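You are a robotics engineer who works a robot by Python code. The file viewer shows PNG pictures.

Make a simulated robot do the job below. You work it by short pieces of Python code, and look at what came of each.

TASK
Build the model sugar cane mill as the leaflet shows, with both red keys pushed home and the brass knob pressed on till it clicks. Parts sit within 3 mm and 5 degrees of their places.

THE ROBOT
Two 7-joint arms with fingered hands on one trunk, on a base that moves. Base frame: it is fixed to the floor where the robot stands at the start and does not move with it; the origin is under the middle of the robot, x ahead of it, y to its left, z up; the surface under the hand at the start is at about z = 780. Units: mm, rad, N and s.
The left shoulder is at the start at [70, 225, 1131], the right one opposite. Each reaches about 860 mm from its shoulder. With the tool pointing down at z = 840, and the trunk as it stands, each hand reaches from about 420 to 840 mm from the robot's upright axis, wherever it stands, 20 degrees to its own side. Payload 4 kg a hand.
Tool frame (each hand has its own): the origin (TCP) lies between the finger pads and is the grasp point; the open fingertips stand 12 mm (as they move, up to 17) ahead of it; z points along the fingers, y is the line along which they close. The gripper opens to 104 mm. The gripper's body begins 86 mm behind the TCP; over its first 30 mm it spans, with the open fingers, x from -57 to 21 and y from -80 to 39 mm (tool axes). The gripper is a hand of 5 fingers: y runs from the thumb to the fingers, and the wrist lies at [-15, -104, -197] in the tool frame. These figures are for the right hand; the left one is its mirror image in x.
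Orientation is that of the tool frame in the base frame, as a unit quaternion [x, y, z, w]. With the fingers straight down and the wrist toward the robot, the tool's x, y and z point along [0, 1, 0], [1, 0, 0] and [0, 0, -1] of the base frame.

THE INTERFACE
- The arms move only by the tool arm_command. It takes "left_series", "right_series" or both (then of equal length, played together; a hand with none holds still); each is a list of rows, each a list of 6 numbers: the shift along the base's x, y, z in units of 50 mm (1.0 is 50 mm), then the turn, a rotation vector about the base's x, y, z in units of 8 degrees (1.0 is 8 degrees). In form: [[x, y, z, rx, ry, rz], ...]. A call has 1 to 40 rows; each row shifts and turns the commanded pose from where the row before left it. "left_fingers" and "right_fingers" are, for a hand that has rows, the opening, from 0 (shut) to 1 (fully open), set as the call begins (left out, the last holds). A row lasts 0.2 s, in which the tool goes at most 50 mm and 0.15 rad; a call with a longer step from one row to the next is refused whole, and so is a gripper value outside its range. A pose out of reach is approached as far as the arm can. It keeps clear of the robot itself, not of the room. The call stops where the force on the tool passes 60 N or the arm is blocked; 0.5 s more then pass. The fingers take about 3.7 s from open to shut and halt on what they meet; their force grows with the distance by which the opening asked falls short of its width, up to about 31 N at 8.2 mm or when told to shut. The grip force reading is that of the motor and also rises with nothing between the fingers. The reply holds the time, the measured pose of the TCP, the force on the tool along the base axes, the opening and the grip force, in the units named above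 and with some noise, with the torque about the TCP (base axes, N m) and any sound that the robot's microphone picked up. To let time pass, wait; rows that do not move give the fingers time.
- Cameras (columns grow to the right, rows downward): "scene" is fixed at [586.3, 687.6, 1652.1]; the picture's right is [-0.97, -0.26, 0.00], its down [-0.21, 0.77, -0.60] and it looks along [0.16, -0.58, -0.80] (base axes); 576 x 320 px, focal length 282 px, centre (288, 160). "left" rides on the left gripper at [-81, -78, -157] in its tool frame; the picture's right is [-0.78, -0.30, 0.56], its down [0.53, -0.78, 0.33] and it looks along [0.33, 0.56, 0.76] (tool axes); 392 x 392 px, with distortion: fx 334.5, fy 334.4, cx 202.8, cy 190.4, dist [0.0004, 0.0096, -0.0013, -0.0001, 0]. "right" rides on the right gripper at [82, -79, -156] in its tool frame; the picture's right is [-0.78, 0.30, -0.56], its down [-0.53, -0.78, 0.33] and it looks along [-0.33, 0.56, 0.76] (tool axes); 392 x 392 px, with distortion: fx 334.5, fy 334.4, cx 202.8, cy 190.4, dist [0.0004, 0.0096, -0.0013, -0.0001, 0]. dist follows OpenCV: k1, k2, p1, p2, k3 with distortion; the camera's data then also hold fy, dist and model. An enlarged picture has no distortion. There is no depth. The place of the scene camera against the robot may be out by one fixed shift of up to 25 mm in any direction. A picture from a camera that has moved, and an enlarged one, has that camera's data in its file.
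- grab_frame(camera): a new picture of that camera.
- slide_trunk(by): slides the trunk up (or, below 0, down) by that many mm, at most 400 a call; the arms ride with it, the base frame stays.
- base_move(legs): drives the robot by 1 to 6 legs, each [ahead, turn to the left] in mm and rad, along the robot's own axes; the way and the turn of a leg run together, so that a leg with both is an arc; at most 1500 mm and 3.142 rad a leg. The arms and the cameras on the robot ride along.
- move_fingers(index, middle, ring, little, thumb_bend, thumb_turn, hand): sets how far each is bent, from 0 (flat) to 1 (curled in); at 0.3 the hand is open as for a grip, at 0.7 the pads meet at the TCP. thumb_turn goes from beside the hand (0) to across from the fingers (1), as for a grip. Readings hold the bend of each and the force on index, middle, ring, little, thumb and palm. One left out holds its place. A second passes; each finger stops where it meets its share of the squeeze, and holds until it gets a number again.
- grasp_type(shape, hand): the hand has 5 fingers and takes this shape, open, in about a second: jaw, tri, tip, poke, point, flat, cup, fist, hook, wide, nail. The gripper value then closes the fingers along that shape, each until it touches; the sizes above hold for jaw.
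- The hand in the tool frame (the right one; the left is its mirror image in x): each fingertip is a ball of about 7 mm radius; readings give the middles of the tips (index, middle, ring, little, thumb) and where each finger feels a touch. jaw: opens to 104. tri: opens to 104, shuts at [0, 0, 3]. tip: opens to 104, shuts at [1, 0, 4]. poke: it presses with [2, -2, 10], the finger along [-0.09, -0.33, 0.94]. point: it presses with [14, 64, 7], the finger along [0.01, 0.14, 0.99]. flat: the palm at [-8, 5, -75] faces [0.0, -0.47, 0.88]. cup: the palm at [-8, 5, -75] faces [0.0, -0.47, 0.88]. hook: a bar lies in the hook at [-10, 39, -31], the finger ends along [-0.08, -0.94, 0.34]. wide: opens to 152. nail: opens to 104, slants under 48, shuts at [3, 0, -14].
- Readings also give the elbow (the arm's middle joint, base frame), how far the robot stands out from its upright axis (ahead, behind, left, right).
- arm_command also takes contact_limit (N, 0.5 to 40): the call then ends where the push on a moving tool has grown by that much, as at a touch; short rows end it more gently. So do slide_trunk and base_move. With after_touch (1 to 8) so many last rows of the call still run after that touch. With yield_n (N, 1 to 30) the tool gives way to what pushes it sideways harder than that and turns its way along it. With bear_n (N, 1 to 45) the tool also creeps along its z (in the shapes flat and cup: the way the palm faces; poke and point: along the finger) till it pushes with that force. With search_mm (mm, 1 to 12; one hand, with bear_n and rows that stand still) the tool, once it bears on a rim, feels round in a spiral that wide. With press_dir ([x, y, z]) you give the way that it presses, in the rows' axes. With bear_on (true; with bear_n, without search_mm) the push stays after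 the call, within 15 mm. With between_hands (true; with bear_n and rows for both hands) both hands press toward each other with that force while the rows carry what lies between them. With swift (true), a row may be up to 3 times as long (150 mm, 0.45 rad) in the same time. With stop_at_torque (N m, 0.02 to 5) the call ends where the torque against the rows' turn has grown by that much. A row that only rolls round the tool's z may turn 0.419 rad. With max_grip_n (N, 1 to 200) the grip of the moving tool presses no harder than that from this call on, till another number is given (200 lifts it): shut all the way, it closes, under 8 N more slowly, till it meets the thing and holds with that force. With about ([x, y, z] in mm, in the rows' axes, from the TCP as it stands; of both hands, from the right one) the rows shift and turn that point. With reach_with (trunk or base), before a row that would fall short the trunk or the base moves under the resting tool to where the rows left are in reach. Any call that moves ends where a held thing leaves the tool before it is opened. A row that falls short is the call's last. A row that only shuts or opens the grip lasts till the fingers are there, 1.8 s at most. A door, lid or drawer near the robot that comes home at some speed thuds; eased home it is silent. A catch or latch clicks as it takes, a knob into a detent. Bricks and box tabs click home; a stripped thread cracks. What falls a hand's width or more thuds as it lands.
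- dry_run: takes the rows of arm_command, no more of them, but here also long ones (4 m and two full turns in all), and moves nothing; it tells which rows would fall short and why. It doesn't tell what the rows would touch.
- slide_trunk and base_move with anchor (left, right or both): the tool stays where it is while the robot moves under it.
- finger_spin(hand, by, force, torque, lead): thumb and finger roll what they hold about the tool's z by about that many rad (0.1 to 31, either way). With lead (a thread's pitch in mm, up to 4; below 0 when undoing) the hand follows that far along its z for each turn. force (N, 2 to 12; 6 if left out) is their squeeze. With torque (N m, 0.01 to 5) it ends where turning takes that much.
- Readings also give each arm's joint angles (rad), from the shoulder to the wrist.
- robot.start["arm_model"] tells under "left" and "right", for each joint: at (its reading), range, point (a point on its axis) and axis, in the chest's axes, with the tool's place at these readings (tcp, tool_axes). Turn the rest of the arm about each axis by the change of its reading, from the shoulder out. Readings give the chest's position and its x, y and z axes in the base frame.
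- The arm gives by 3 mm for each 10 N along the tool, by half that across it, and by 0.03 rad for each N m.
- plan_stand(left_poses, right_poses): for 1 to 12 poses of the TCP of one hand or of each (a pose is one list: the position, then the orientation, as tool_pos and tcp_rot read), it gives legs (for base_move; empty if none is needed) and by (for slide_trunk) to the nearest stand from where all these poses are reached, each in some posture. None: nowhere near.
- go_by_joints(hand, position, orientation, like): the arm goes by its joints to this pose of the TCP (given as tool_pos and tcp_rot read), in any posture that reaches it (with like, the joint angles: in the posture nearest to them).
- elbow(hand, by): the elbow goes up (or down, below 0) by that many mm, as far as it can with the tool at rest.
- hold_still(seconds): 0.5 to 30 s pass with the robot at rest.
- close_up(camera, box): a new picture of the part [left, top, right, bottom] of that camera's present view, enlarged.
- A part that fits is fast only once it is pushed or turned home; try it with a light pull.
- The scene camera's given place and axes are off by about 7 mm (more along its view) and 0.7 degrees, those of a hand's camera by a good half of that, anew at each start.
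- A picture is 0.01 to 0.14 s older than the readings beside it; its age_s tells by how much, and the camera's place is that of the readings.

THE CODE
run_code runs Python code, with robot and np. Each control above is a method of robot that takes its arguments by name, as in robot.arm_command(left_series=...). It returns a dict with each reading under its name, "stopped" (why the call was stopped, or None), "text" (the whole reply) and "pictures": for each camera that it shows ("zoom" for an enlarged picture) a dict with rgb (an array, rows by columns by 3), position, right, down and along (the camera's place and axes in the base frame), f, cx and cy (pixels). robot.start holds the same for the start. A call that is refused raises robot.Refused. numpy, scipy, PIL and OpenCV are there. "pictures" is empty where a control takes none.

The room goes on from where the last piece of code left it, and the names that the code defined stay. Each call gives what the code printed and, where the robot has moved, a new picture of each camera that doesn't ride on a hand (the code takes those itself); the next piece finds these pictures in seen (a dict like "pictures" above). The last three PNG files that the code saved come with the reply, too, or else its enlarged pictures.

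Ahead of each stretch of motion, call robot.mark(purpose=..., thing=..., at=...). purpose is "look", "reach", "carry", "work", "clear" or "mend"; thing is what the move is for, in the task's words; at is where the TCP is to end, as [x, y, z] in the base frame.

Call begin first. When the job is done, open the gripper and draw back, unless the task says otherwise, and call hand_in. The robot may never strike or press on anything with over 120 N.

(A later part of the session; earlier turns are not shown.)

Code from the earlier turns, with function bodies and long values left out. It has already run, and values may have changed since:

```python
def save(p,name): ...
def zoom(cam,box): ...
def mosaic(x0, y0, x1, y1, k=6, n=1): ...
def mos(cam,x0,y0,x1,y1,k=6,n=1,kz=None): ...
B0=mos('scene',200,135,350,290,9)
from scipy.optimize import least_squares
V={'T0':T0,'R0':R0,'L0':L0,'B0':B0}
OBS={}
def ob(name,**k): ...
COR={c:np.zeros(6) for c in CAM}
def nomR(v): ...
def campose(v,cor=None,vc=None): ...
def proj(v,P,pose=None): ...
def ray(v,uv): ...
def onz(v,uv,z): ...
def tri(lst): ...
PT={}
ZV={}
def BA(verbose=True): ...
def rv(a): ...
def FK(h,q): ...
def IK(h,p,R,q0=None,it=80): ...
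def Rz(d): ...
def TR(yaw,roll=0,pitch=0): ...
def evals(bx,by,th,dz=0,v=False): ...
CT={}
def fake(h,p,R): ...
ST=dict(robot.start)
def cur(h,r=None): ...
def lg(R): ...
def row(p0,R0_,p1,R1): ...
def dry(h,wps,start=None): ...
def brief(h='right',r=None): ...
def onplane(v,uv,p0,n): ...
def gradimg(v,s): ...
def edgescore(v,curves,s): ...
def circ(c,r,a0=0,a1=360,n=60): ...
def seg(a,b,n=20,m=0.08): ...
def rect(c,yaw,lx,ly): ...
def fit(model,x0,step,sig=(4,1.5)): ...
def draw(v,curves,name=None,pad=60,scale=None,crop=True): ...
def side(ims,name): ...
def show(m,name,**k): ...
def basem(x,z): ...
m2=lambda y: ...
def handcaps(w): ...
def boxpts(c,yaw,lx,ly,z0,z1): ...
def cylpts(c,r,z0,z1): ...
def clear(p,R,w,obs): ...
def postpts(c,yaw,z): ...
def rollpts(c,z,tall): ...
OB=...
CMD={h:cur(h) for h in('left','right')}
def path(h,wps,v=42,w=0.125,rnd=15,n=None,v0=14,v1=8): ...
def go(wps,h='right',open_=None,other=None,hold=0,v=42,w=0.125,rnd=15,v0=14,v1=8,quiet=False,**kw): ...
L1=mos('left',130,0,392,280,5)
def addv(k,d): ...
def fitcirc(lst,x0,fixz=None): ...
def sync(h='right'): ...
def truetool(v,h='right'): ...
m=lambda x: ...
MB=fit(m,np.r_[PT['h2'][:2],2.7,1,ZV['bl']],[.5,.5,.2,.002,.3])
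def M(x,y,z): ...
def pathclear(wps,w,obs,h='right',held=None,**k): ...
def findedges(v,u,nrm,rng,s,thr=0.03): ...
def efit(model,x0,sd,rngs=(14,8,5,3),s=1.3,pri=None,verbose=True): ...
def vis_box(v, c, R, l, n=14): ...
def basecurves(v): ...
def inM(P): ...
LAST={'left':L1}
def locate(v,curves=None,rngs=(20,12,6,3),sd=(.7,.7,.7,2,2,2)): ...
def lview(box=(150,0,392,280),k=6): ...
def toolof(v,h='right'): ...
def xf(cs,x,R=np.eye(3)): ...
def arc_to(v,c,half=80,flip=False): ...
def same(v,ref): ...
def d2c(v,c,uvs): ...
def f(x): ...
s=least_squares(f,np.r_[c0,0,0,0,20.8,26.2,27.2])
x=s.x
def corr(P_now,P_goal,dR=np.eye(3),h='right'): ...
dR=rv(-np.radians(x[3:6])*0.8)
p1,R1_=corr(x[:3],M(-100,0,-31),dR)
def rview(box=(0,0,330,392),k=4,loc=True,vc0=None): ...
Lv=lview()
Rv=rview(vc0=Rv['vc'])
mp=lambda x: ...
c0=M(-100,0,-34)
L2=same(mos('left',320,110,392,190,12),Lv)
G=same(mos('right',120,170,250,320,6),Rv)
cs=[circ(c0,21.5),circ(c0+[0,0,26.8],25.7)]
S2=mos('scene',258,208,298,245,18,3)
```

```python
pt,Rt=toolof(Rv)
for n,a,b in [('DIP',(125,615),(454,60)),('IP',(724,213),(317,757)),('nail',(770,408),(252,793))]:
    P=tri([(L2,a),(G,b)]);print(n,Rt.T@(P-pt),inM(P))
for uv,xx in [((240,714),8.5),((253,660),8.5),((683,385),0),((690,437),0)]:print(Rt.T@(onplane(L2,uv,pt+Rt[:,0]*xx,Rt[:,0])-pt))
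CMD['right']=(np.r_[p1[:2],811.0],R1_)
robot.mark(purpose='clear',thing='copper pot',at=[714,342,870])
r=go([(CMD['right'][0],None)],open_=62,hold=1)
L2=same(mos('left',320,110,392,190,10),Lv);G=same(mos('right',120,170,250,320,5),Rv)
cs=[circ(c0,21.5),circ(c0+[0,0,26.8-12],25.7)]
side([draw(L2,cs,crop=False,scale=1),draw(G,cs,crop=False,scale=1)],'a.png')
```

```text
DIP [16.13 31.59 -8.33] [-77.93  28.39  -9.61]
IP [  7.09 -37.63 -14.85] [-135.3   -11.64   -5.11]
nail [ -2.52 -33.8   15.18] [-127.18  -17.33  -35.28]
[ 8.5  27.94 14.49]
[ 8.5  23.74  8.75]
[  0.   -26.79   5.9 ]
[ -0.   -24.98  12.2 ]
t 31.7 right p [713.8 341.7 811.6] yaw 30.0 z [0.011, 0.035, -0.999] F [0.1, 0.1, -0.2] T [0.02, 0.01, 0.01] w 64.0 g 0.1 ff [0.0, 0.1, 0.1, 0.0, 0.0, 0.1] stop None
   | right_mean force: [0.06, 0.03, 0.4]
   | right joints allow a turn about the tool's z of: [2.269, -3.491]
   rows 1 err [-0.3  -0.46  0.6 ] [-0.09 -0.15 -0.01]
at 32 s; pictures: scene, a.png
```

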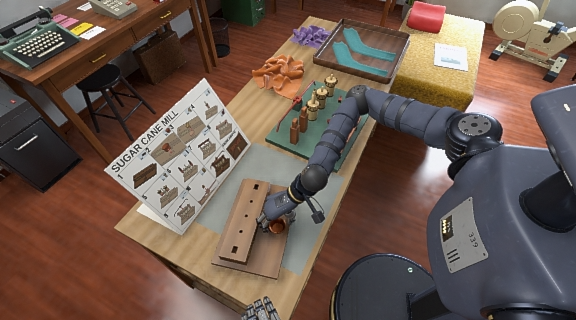

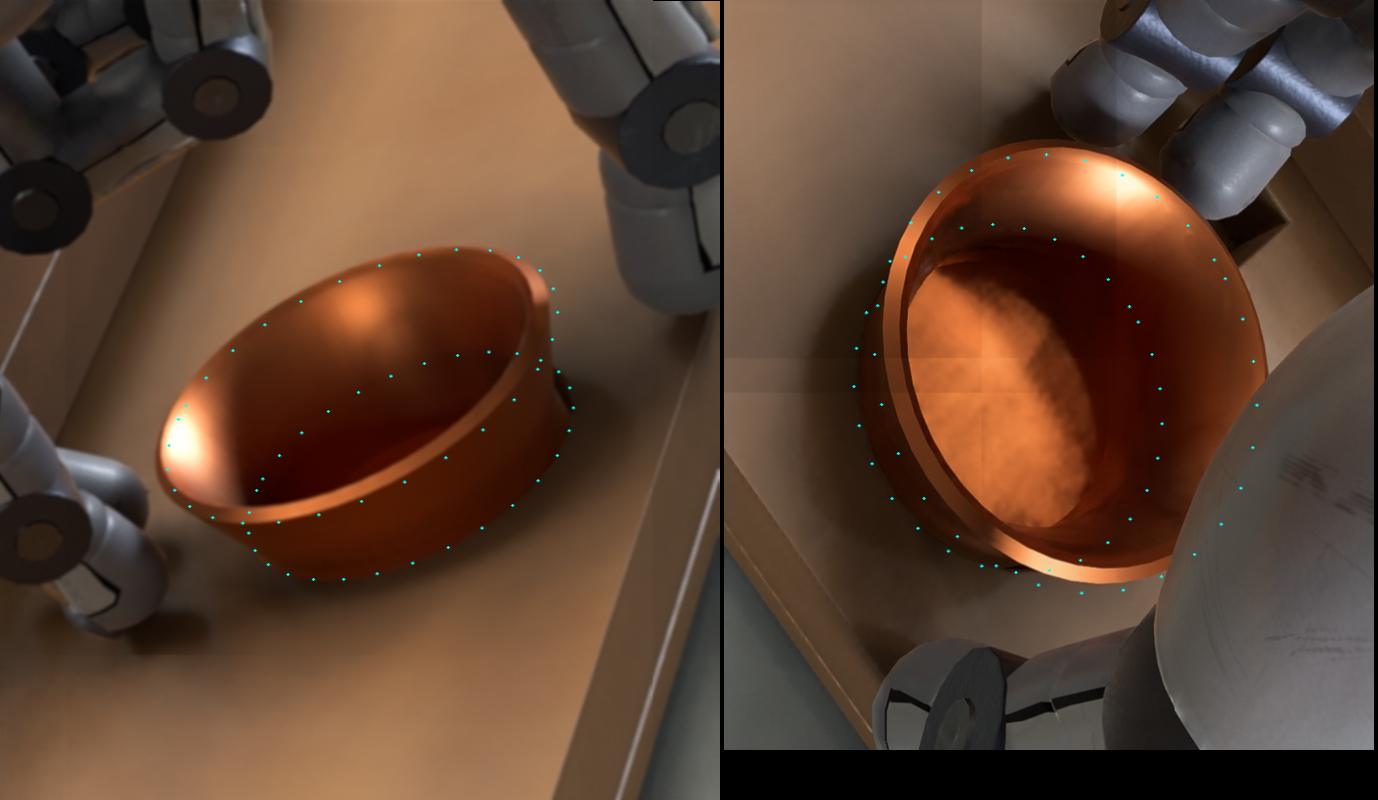

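```python
Lv=lview();Rv=rview(vc0=Rv['vc'])
L3=same(mos('left',320,110,392,190,10),Lv);G3=same(mos('right',120,170,250,320,5),Rv)
print(np.abs(L3['rgb'].astype(int)-L2['rgb']).mean())
def f(x):
    rim,=xf([circ([0,0,26.8],25.65,n=120)],x)
    return np.r_[np.array(d2c(L3,rim,[(156,455),(185,390),(260,320),(360,268),(460,246),(525,260),(551,300),(200,517),(260,523),(370,490),(470,425)]))/2,
     d2c(G3,rim,[(883-724,320),(900-724,235),(960-724,165),(1050-724,139),(1150-724,170),(1230-724,260),(1266-724,355),(915-724,445),(980-724,533),(1100-724,583)]),x[5]*10]
s=least_squares(f,np.r_[M(-100,0,-45),0,0,0]);x=s.x;print(inM(x[:3]),x[3:],s.fun.round(1))
cs=xf([circ([0,0,26.8],25.65,n=120)],x)
side([draw(L3,cs,crop=False,scale=.8),draw(G3,cs,crop=False,scale=.8)],'a.png')
```

```text
fit [(494, 892, 0.51)]
   left moved [-0.    0.03 -0.23  0.35 -0.22  0.08]
   fit [(350, 812, 0.38)]
   right vc [-1.27 -1.21 -1.06  2.88  0.97  0.16] tool [713.03 344.01 810.11]
1.8250034722222221
[-100.12    1.16  -43.98] [-0.09  0.12 -0.  ] [-1.4 -0.3  0.6  1.2  0.5 -0.5 -1.6 -2.  -1.9 -0.   1.4 -0.4 -2.6 -0.8 -0.3 -1.2  1.3 -2.3  3.3 -0.7 -4.4 -0. ]
at 32 s; pictures: a.png
```

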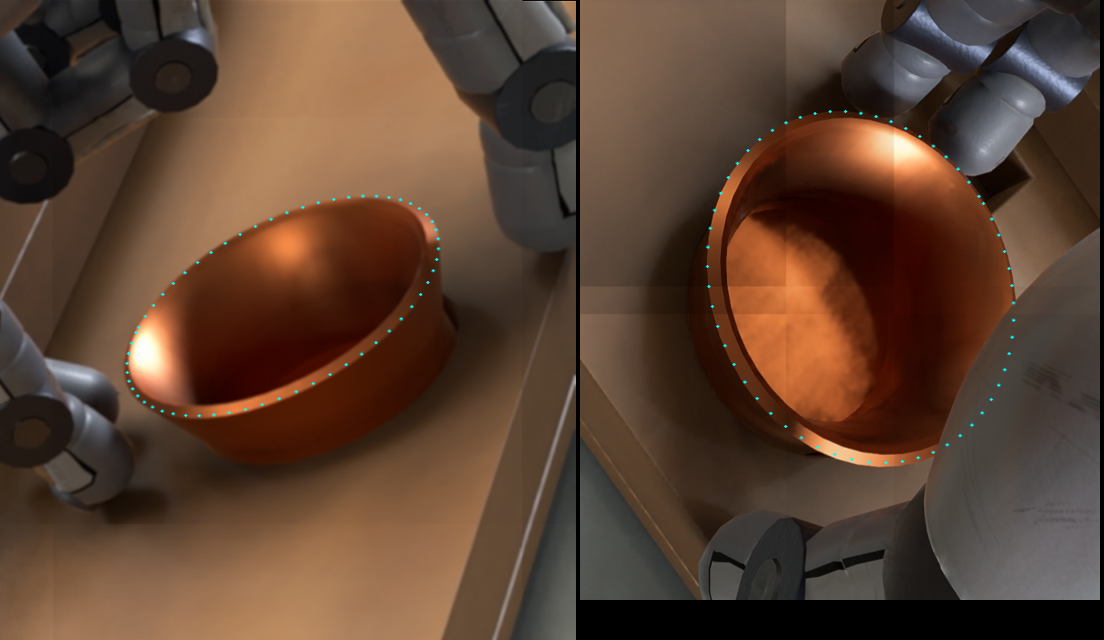

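```python
T3=mos('scene',312,100,356,136,22,3);save(T3,'a.png')
SP=[PT[k] for k in('sp+-','sp++','sp-+','sp--')];print(SP)
b=(SP[0]+SP[1])/2;f_=(SP[2]+SP[3])/2;d=(b-f_);print(np.linalg.norm(d),np.degrees(np.arctan2(d[1],d[0])),np.degrees(np.arcsin(d[2]/np.linalg.norm(d))))
print(proj(T3,np.array(SP)))
```

```text
[array([ 628.01, -184.92,  827.96]), array([ 633.29, -165.92,  827.47]), array([ 586.74, -153.95,  820.59]), array([ 581.63, -173.27,  821.03])]
48.438323875473344 -14.262113109025503 8.191863456084569
[[492.24 263.09]
 [446.04 328.73]
 [680.89 448.26]
 [724.67 379.92]]
at 32 s; pictures: a.png
```

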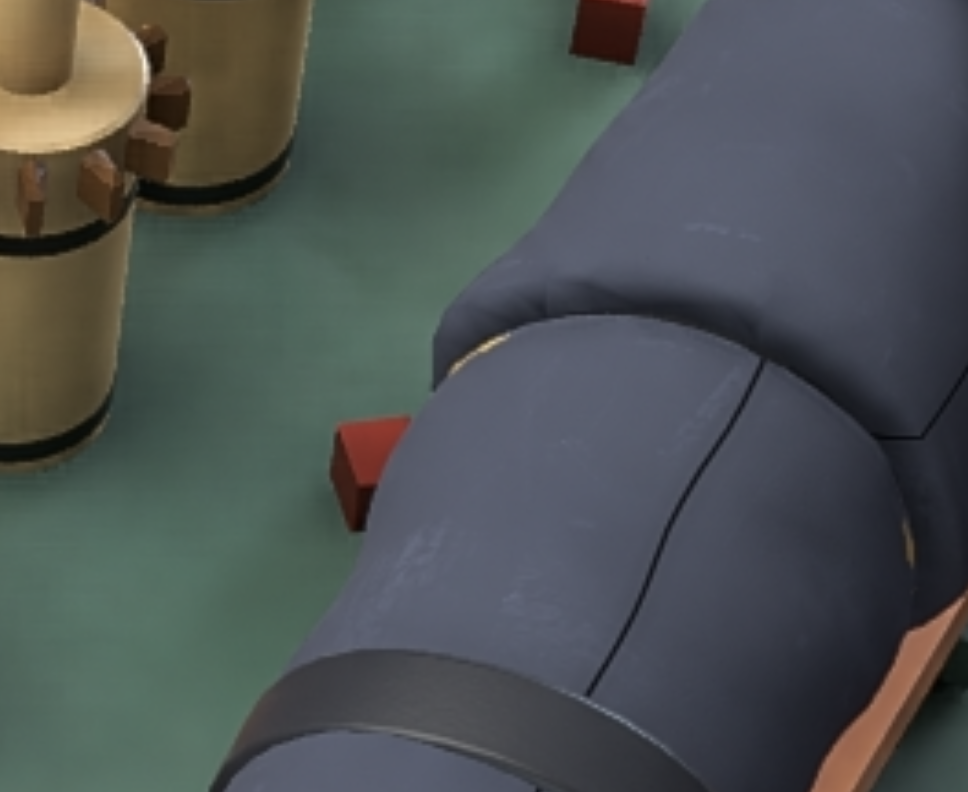

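```python
print(onz(T3,(372,440),816))
PIN=np.array([-0.5,-1.2,6.0])   # fingertip-ball middle in my tool frame
u=d/np.linalg.norm(d);Rs=TR(75.8,-8.2);gp=b-u*23+Rs[:,2]*4.5;tg=gp-Rs@PIN;print(gp,tg,Rs[:,0],u)
OB['pot']=cylpts(M(-100,0,0),26,808,813)
p0=CMD['right'][0]
wp=[(p0+[0,0,70],None),([635,80,900],TR(60,-8)),(tg+[0,0,70],Rs),(tg+[0,0,30],None)]
print(pathclear(wp[:],60,OB),clear(tg,Rs,34,OB))
robot.mark(purpose='reach',thing='spout',at=[float(x) for x in tg])
r=go(wp,open_=34,v0=20)
R5=rview(loc=False);save(R5,'a.png')
```

```text
[ 642.02 -145.51  816.  ]
[ 609.21 -169.97  819.98] [ 608.2  -168.48  825.85] [-0.96  0.24 -0.14] [ 0.96 -0.24  0.14]
{'block': 4.6, 'pot': 1.6} {'beam': 23.9, 'k2': -0.3}
t 36.3 right p [ 608.8 -168.9  855.1] yaw 75.5 z [0.141, -0.03, -0.99] F [0.2, 0.9, -0.3] T [0.0, 0.02, 0.01] w 33.7 g 0.1 ff [0.0, 0.1, 0.0, 0.1, 0.1, 0.0] stop None
   | right joints allow a turn about the tool's z of: [1.222, -1.745]
   rows 18 err [ 0.6  -0.42 -0.75] [ 0.33 -0.17 -0.3 ]
at 36 s; pictures: scene, a.png
```

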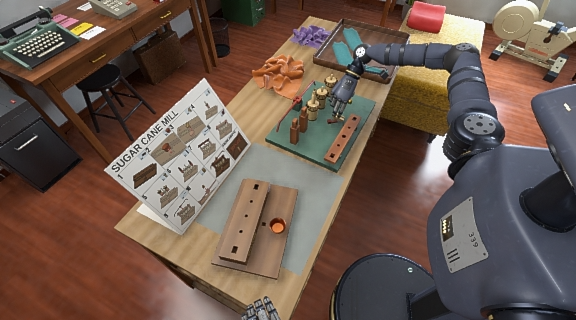

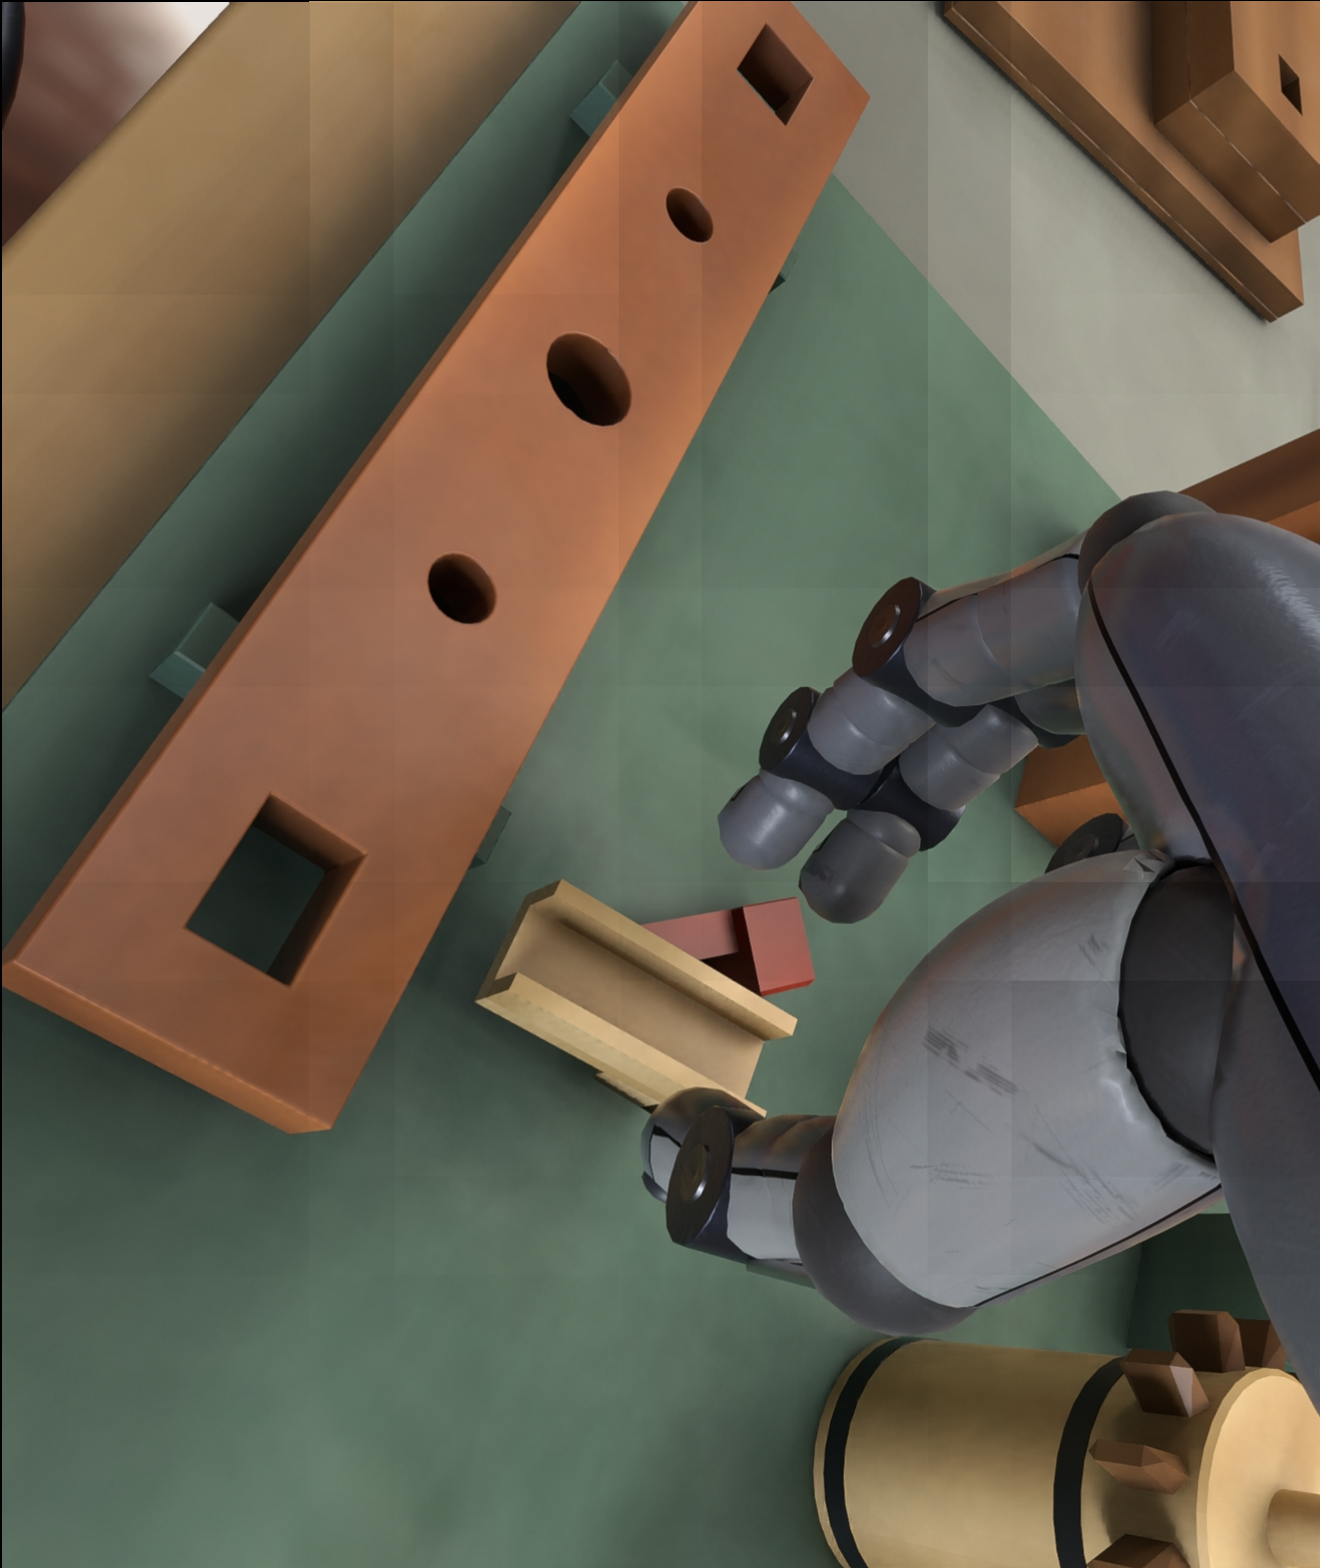

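```python
V['R5']=R5
addv('R5',{'bh1-+':(271,792),'bh1++':(368,855),'bh1+-':(290,987),'bh1--':(185,929),'bh2-+':(766,23),'bh2++':(814,78),'bh2+-':(786,125),'bh2--':(736,69),'beam+-':(331,1129),'beam++':(870,97),'sp-+':(561,879),'sp++':(797,1020),'sp--':(510,989),'pl+-':(1304,303),'bl--':(1233,70),'p2b-+':(1015,806)})
# add the registered views at the mill as synthetic observations
V['Rp']=dict(Rv);V['Rp']['vc']=Rv['vc'].copy()
for n in('h3','m2++','m2--','bl++','bl-+','pl-+','sq--','pl--'):ob(n,Rp=tuple(proj(Rv,PT[n])))
for n in('hub++','hub+-','hub--','hub-+'):OBS[n].pop('R0',None)
oldL=campose(LAST['left']);oldL1=campose(L1)
BA()
m=lambda x:[(v,basem(np.r_[x[:3],1],x[3])) for v in (B0,L1)]
x=efit(m,np.r_[PT['h2'][:2],2.7,ZV['bl']],[1,1,1,1],rngs=(6,4,3));print(MB,x);MB=np.r_[x[:3],1,x[3]];LAST['left']=L1
print(toolof(R5)[0],CMD['right'][0])
T3=mos('scene',312,100,356,136,22,3);save(T3,'a.png')
SP=[PT[k] for k in('sp+-','sp++','sp-+','sp--')];print(SP)
print([onz(R5,uv,815.7) for uv in[(744,907),(799,897),(815,981),(760,993)]])
p,R=cur('right');print(R.T@(R5['position']-p));p,R=toolof(R5);print(proj(R5,p+np.array(ST['right_fingertips'])@R.T))
```

```text
bh1-+ [-22.9  -7.4]; bh1++ [-20.6 -10.4]; bh1+- [-20.9  -9.4]; bh1-- [-21.4 -10. ]; bh2-+ [ -9.9 -12.8]; bh2++ [ -9.9 -11.9]; bh2+- [-10.3  -9.5]; bh2-- [-10.1  -9.2]; beam+- [-19.8 -10.8]; beam++ [-7.9 -8.2]; sp-+ [-16.8  -8. ]; sp++ [-13.7  -6. ]; sp-- [-18.7  -8.8]; pl+- [-2.5 -6.2]; bl-- [-1.8 -9.6]; p2b-+ [ 14.2 -89.9]; 
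T0 rms 0.95 [('trayb-+', array([-0.9,  2.6]))] 
R0 rms 0.92 [] [ 0.36 -0.29  0.23 -0.22  1.54  0.17]
L0 rms 0.82 [] [ 0.   -0.14 -0.01  0.56 -0.17 -0.34]
B0 rms 0.59 [] 
R1 rms 0.96 [] [-0.15  0.38  0.75 -0.09 -0.12  0.07]
R2 rms 0.69 [] [-0.4   0.82 -0.37 -1.73 -1.32 -0.96]
L1 rms 0.73 [('m1+-', array([-1.6,  2.8]))] [-0.    0.09  0.06 -0.7   0.36  0.43]
R3 rms 0.9 [] [-0.03 -0.42 -0.2   0.05 -0.5   0.28]
R4 rms 0.55 [] [0.84 0.16 0.08 0.09 0.49 0.35]
R5 rms 14.62 [('p2b-+', array([ 19.4, -80.3]))] [-0.45  0.07 -0.23  0.04  0.01 -0.3 ]
Rp rms 0.11 [] [ 0.1  -0.64 -0.14  1.34 -0.01  0.15]
scene [-1.24 10.48 16.84 -0.53 -1.17 -6.31] sd [1.36 1.72 1.89 1.37 1.32 1.13]
left [ 0.22 -3.55  5.09 -3.26  5.25  2.11] sd [1.17 0.97 1.23 1.57 1.49 1.36]
right [  6.37   0.43  -5.35 -13.48   0.54  -4.5 ] sd [0.91 0.6  1.17 1.21 1.12 1.11]
{'tray': 800.6, 'beam': 826.3, 'hub': 857.6, 'sh': 885.6, 'table': 779.1, 'pl': 796.6, 'bl': 830.6}
   fit [(330, 330, 0.56), (317, 330, 0.66)]
[812.05 348.69   2.73   1.   829.74] [812.95 348.65   2.76 830.56]
[ 607.78 -168.47  853.9 ] [ 608.2  -168.48  855.85]
[array([ 629.35, -184.82,  829.09]), array([ 634.51, -165.6 ,  828.91]), array([ 588.07, -153.74,  822.02]), array([ 583.08, -173.12,  822.42])]
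[array([ 629.74, -144.12,  815.7 ]), array([ 642.39, -138.11,  815.7 ]), array([ 648.81, -152.87,  815.7 ]), array([ 636.1 , -158.63,  815.7 ])]
[  83.41  -78.78 -154.52]
[[ 764.51  825.2 ]
 [ 843.27  869.56]
 [1174.57 1035.26]
 [1269.84 1078.58]
 [ 703.78 1135.68]]
at 36 s; pictures: a.png
```

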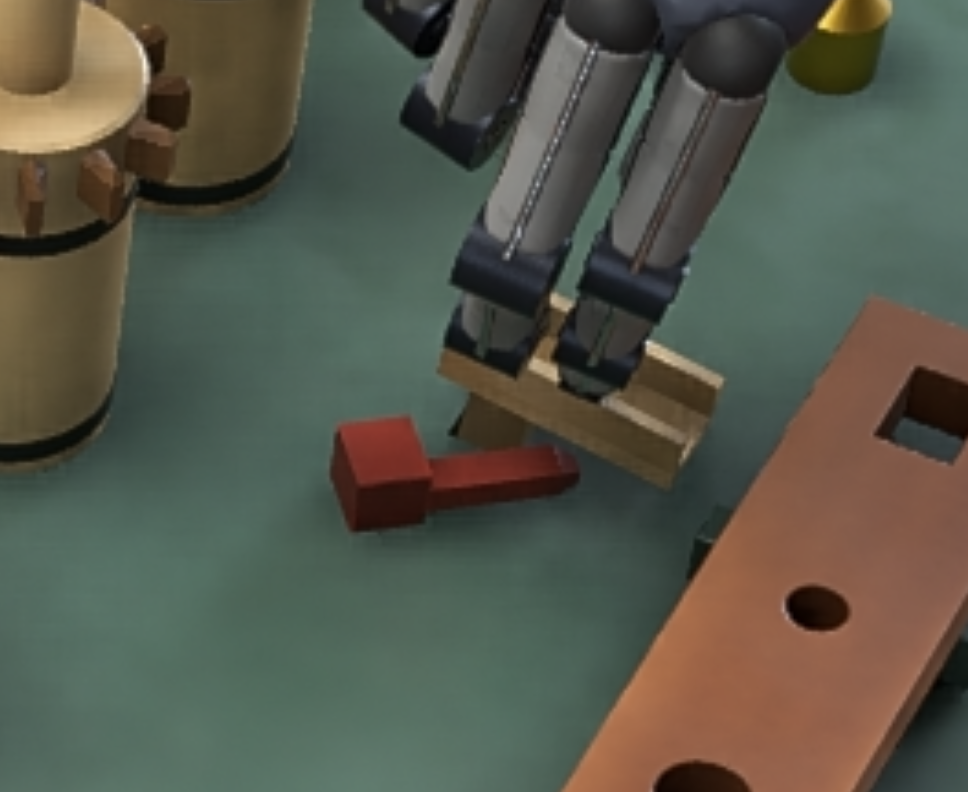

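```python
del OBS['p2b-+']['R5'];BA(False)
x=efit(m,np.r_[PT['h2'][:2],2.7,ZV['bl']],[1,1,1,1],rngs=(6,4,3));MB=np.r_[x[:3],1,x[3]];print(MB,ZV,COR)
CT['right']=(np.array([82.7,-79.0,-155.2]),CT['right'][1])
SP=[PT[k] for k in('sp+-','sp++','sp-+','sp--')];b=(SP[0]+SP[1])/2;f_=(SP[2]+SP[3])/2;d=b-f_;u=d/np.linalg.norm(d)
PIN=np.array([0,-0.6,5.0]);gp=b-u*24+Rs[:,2]*4.5;tg=gp-Rs@PIN;print(toolof(R5)[0],CMD['right'][0],tg)
tg=tg+0.6*(CMD['right'][0]-toolof(R5)[0])
r=go([(tg,None)],v=12,v1=4,open_=30)
r=go([(tg,None)],open_=14,max_grip_n=6,hold=1);print(ST['right_fingertips'])
G=mos('right',100,150,280,340,5);T3=mos('scene',312,100,356,136,18,2);side([G['rgb'],T3['rgb']],'a.png')
```

```text
fit [(330, 330, 0.6), (308, 330, 0.69)]
[812.86 348.41   2.76   1.   830.69] {'tray': np.float64(801.2528107159288), 'beam': np.float64(826.4550037066247), 'hub': np.float64(858.0288553168666), 'sh': np.float64(885.8777206441825), 'table': np.float64(779.4645751275679), 'pl': np.float64(796.6684689074862), 'bl': np.float64(830.710068371684)} {'scene': array([-1.31, 10.77, 17.33, -0.1 , -0.99, -6.23]), 'left': array([ 0.48, -3.43,  5.45, -2.66,  5.04,  1.69]), 'right': array([  6.66,   0.74,  -5.41, -12.61,  -0.13,  -4.03])}
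[ 607.79 -168.61  854.02] [ 608.2  -168.48  855.85] [ 608.91 -168.73  826.24]
t 37.2 right p [ 609.1 -169.1  826.7] yaw 75.5 z [0.141, -0.03, -0.99] F [0.3, 0.8, -0.4] T [0.03, 0.02, -0.02] w 30.8 g 0.1 ff [0.0, 0.1, 0.1, 0.0, 0.0, 0.0] stop None
   | right joints allow a turn about the tool's z of: [1.222, -1.745]
   rows 3 err [-0.05 -0.45 -0.64] [ 0.33 -0.17 -0.3 ]
t 38.7 right p [ 608.8 -169.1  827. ] yaw 75.5 z [0.141, -0.03, -0.99] F [0.0, -0.2, 0.2] T [0.03, 0.0, 0.01] w 19.0 g 5.7 ff [2.0, 2.9, 0.1, 0.1, 4.8, 0.0] stop None
   | right_mean force: [-0.04, -0.01, 0.09]
   | right_touch: [[9.4, 10.5, 3.3], [-7.6, 9.3, 3.8], -, -, [0.0, -10.8, 2.1]]
   | right joints allow a turn about the tool's z of: [1.222, -1.745]
   rows 1 err [-0.35 -0.45 -0.34] [ 0.33 -0.17 -0.3 ]
[[9.5, 14.5, 3.5], [-7.1, 14.1, 3.8], [-25.6, -7.2, -61.1], [-36.6, -8.3, -66.1], [0.1, -17.5, 1.8]]
at 39 s; pictures: scene, a.png
```

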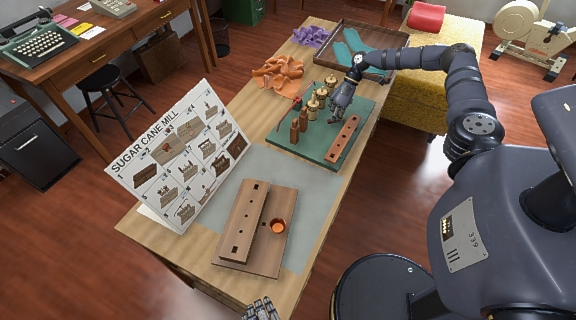

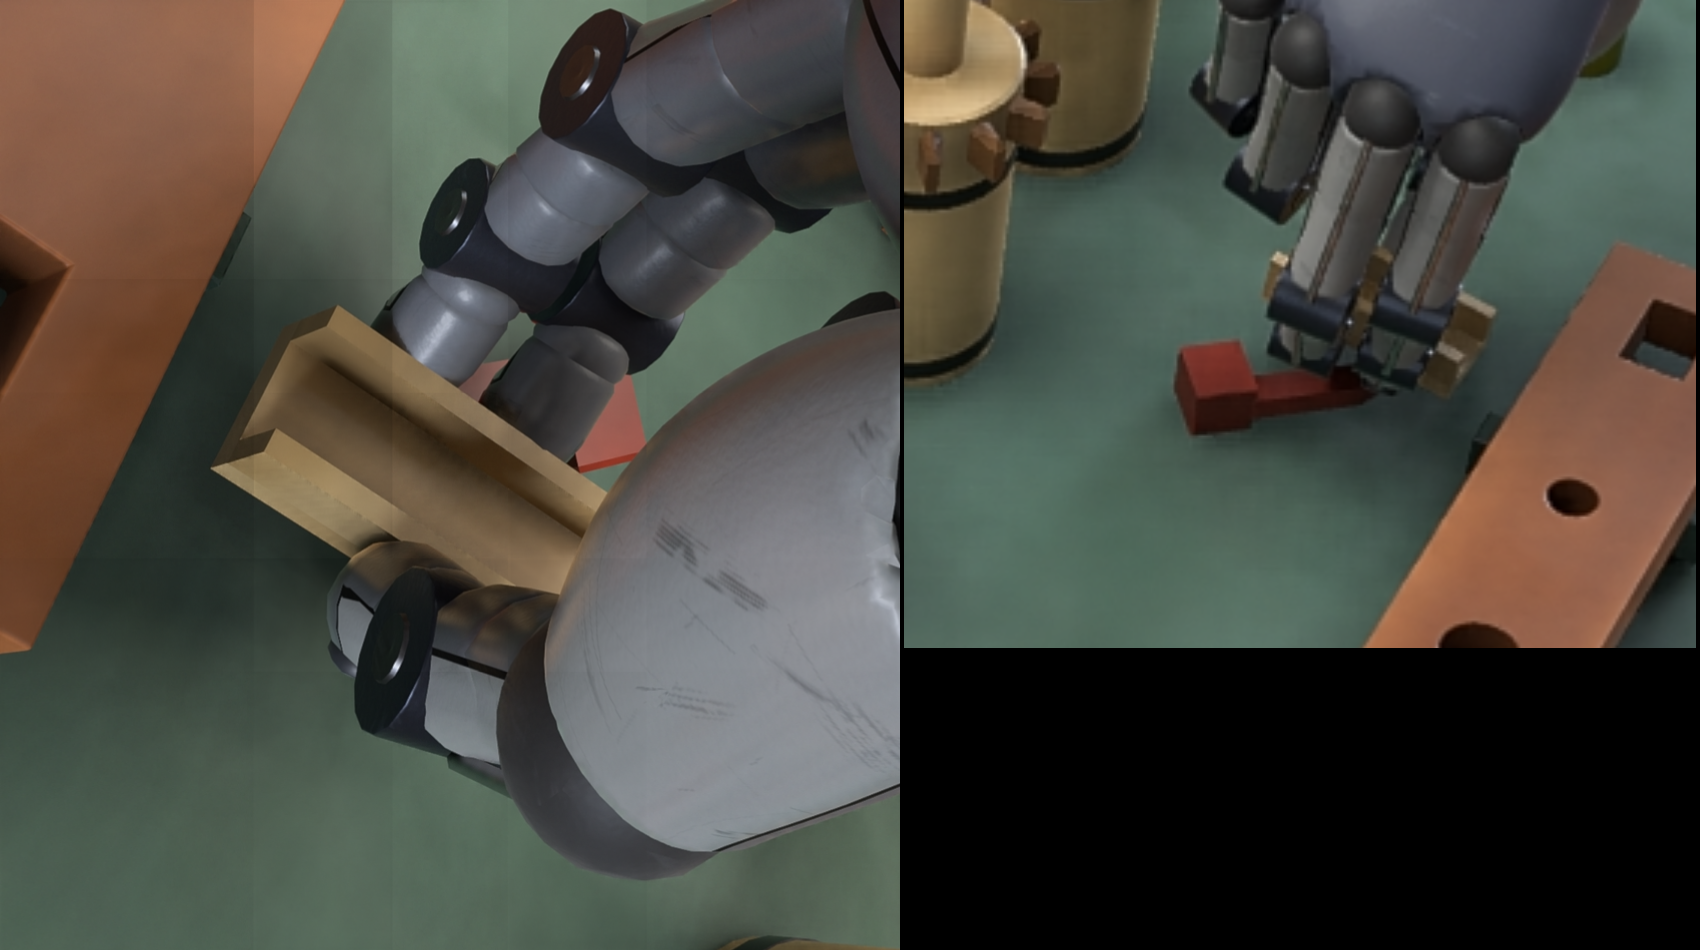

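```python
o=np.r_[(b-10.5*u)[:2],ZV['tray']];dR=Rz(MB[2]-np.degrees(np.arctan2(d[1],d[0])))
p1,R1_=corr(o,M(-55,0,-34+17),dR);p0=CMD['right'][0]
del OB['k2']
wp=[(p0+[0,0,60],None),([640,120,890],Rz(8)@Rs),(p1+[-6,0,45],R1_),(p1,None)]
print(pathclear(wp,20,OB))
robot.mark(purpose='carry',thing='spout',at=[float(x) for x in p1-[0,0,17]])
r=go(wp,v0=4,rnd=12,v1=5)
Lv=lview();Rv=rview()
L2=same(mos('left',295,105,385,185,11),Lv);G=same(mos('right',100,150,280,340,5),Rv)
side([L2['rgb'],G['rgb']],'a.png');draw(Rv,basecurves(Rv),'b.png',crop=False,scale=.5)
```

```text
{'block': 10.8, 'pot': 13.3}
t 43.4 right p [744.7 344.5 839.3] yaw 92.3 z [0.147, 0.009, -0.989] F [-0.7, -0.7, 1.0] T [-0.02, 0.0, 0.01] w 16.4 g 6.1 ff [2.1, 2.7, 0.1, 0.1, 5.1, 0.0] stop None
   | right_touch: [[8.9, 9.9, 4.0], [-8.0, 8.2, 4.2], -, -, [0.9, -11.4, 2.9]]
   | right joints allow a turn about the tool's z of: [3.316, -2.443]
   rows 20 err [ 0.02 -1.35 -0.48] [ 0.19 -0.29 -0.44]
   fit [(568, 892, 0.59)]
   left moved [-0.28  0.16 -0.65  1.16 -0.56  0.16]
   fit [(228, 812, 0.48)]
   right vc [-0.3  -0.06  0.59 -0.18 -0.3   0.22] tool [743.38 346.71 839.14]
at 43 s; pictures: scene, a.png, b.png
```

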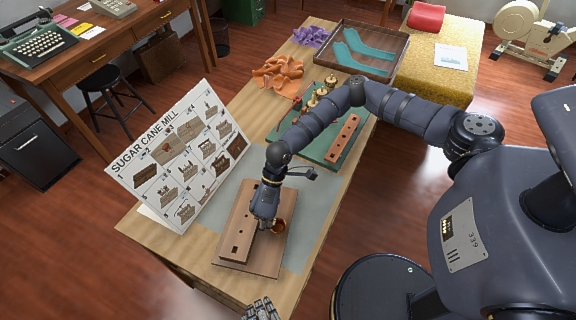

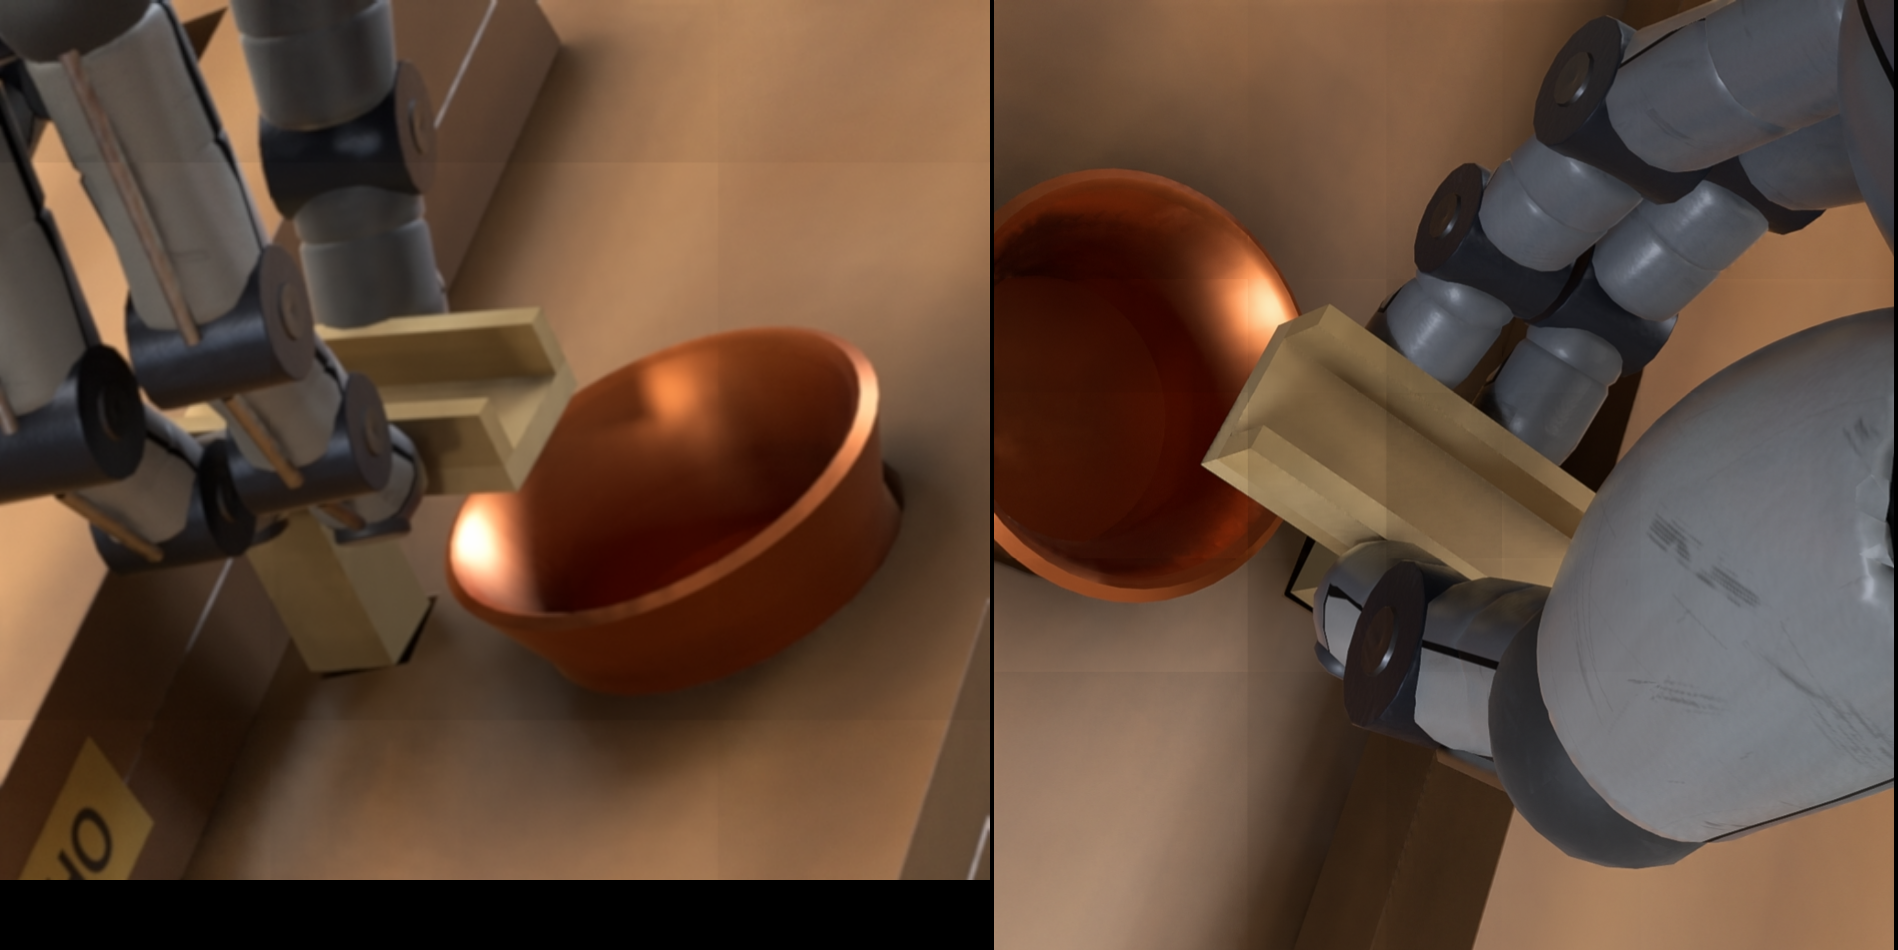

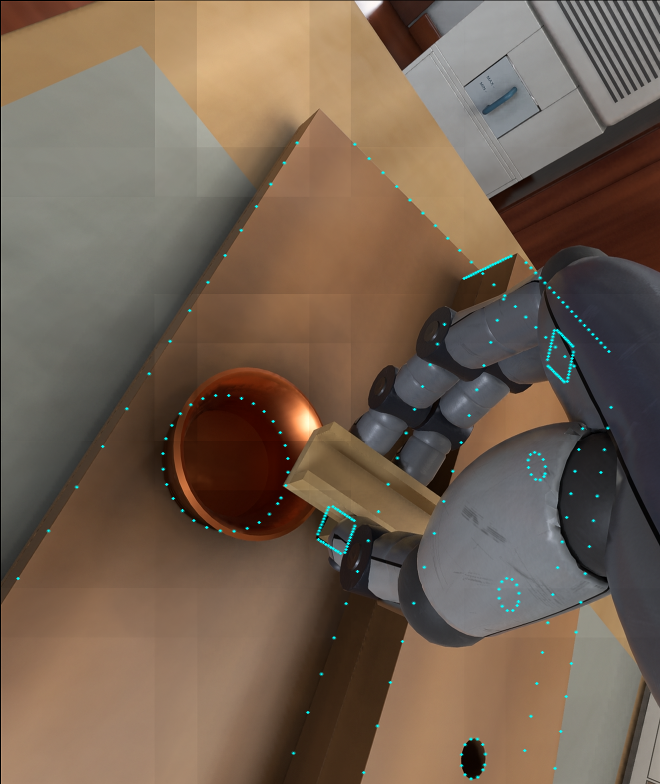

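```python
for n,a,b_ in [('peg--',(432,606),(298,592)),('top+',(486,413),(336,305)),('top-',(541,307),(257,447)),('bot-',(577,385),(208,464))]:
    P=tri([(L2,a),(G,b_)]);print(n,inM(P),proj(L2,P)-a,proj(G,P)-b_)
def mp(x):
    R=rv(np.radians(x[3:6]))@Rz(MB[2]);return [(v,vis_box(v,x[:3]+R@[0,0,10],R,[x[6],x[6],20],24)) for v in(L2,G)]
x=efit(mp,np.r_[M(-53.5,0,-32.5),0,0,0,11.8],[2,2,2,3,3,3,.2]);print(inM(x[:3]),x[3:]);show(mp(x),'a.png')
```

```text
peg-- [-59.43  -5.27 -34.55] [-1.47 -0.15] [-1.32 -0.24]
top+ [-92.07  11.27   4.67] [-3.27 -0.25] [-3.07 -0.61]
top- [-93.29  -8.34   3.97] [0.8  0.03] [0.8  0.15]
bot- [-92.04  -7.96  -8.08] [0.72 0.02] [0.7  0.13]
   fit [(103, 216, 0.53), (39, 216, 0.52)]
[-53.13   0.07 -33.71] [-0.08 -5.51 -4.12 11.98]
at 43 s; pictures: a.png
```

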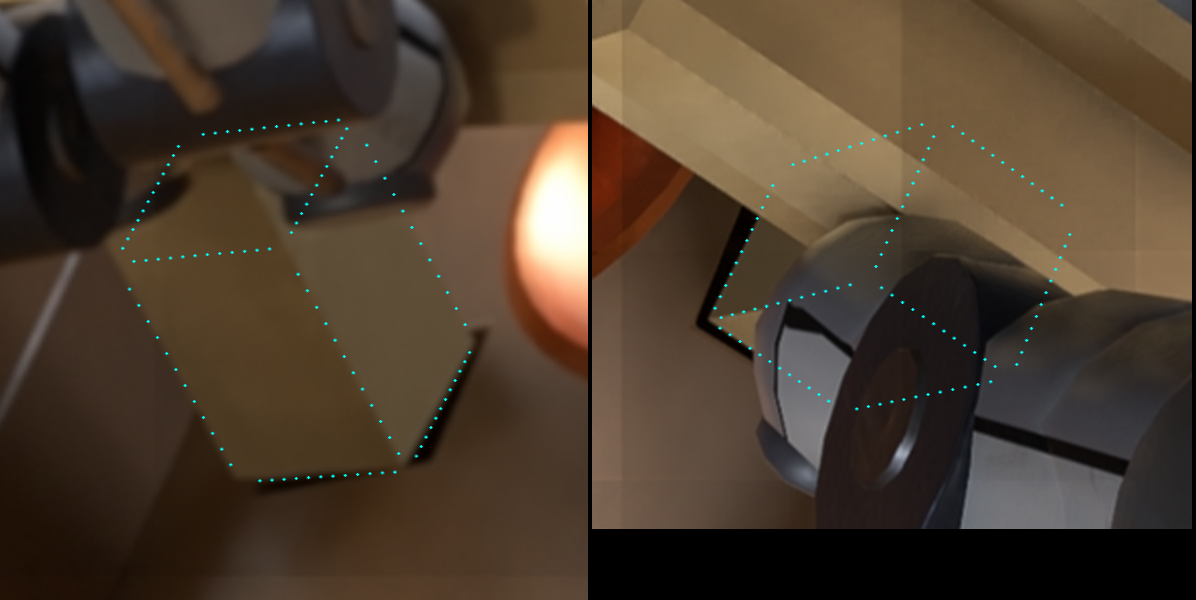

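```python
dR=rv(-np.radians([0,-5.3,-3.8]));p1,R1_=corr(x[:3],M(-54,0,-33.0),dR)
r=go([(p1,R1_),(p1-[0,0,12.5],None)],v=3,w=.04,rnd=.7,contact_limit=3)
L2=same(mos('left',295,105,385,185,9),Lv);G=mos('right',100,150,280,340,4)
side([L2['rgb'],G['rgb']],'a.png')
```

```text
t 45.5 right p [747.9 345.8 829.5] yaw 96.2 z [0.053, 0.013, -0.998] F [-0.8, 0.3, 0.7] T [0.01, 0.02, 0.01] w 18.4 g 6.0 ff [2.9, 2.8, 0.0, 0.0, 5.2, 0.0] stop None
   | right_touch: [[9.3, 10.1, 4.1], [-8.9, 9.1, 3.6], -, -, [-0.1, -10.6, 2.2]]
   | right joints allow a turn about the tool's z of: [3.491, -2.269]
   rows 8 err [0.04 0.93 0.3 ] [-0.   -0.2  -0.33]
at 45 s; pictures: scene, a.png
```

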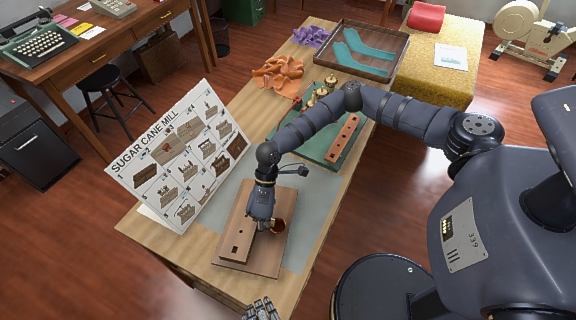

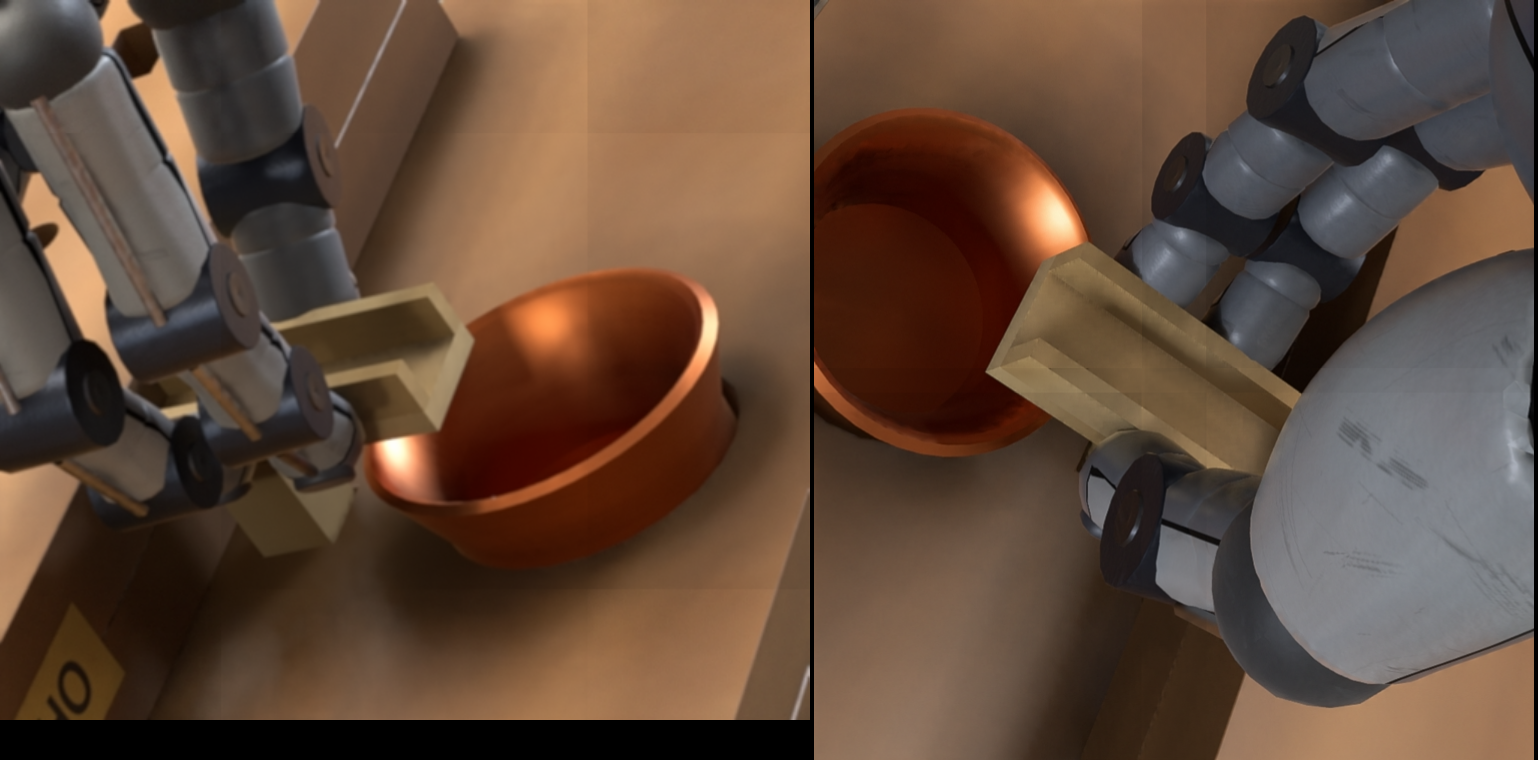

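```python
def down(dz,lim=3,v=2,**k):
    p,R=CMD['right'];z0=cur('right')[0][2];r=go([(p-[0,0,dz],None)],v=v,contact_limit=lim,**k)
    if r['stopped']:CMD['right']=(np.r_[p[:2],cur('right')[0][2]],R)
    return r
r=down(5,3,1)
Lv=lview();Rv=rview()
L2=same(mos('left',295,105,385,185,11),Lv);G=same(mos('right',100,150,280,340,5),Rv)
side([L2['rgb'],G['rgb']],'a.png')
```

```text
t 46.6 right p [748.3 345.4 827.3] yaw 96.2 z [0.055, 0.013, -0.998] F [0.0, 0.4, 3.8] T [-0.01, 0.03, -0.01] w 18.5 g 6.3 ff [2.7, 2.9, 0.1, 0.0, 5.7, 0.0] stop None
   | right_touch: [[8.9, 10.2, 4.4], [-8.8, 8.8, 4.7], -, -, [-0.3, -10.1, 2.0]]
   | right joints allow a turn about the tool's z of: [3.491, -2.269]
   rows 5 err [0.44 0.53 3.1 ] [ 0.   -0.32 -0.33]
   fit [(568, 892, 0.53)]
   left moved [-0.07  0.13 -0.43  0.32  0.03  0.05]
   fit [(183, 812, 0.47)]
   right vc [ 0.91 -1.51 -0.57 -0.67 -1.71  1.57] tool [746.45 346.46 826.22]
at 47 s; pictures: scene, a.png
```

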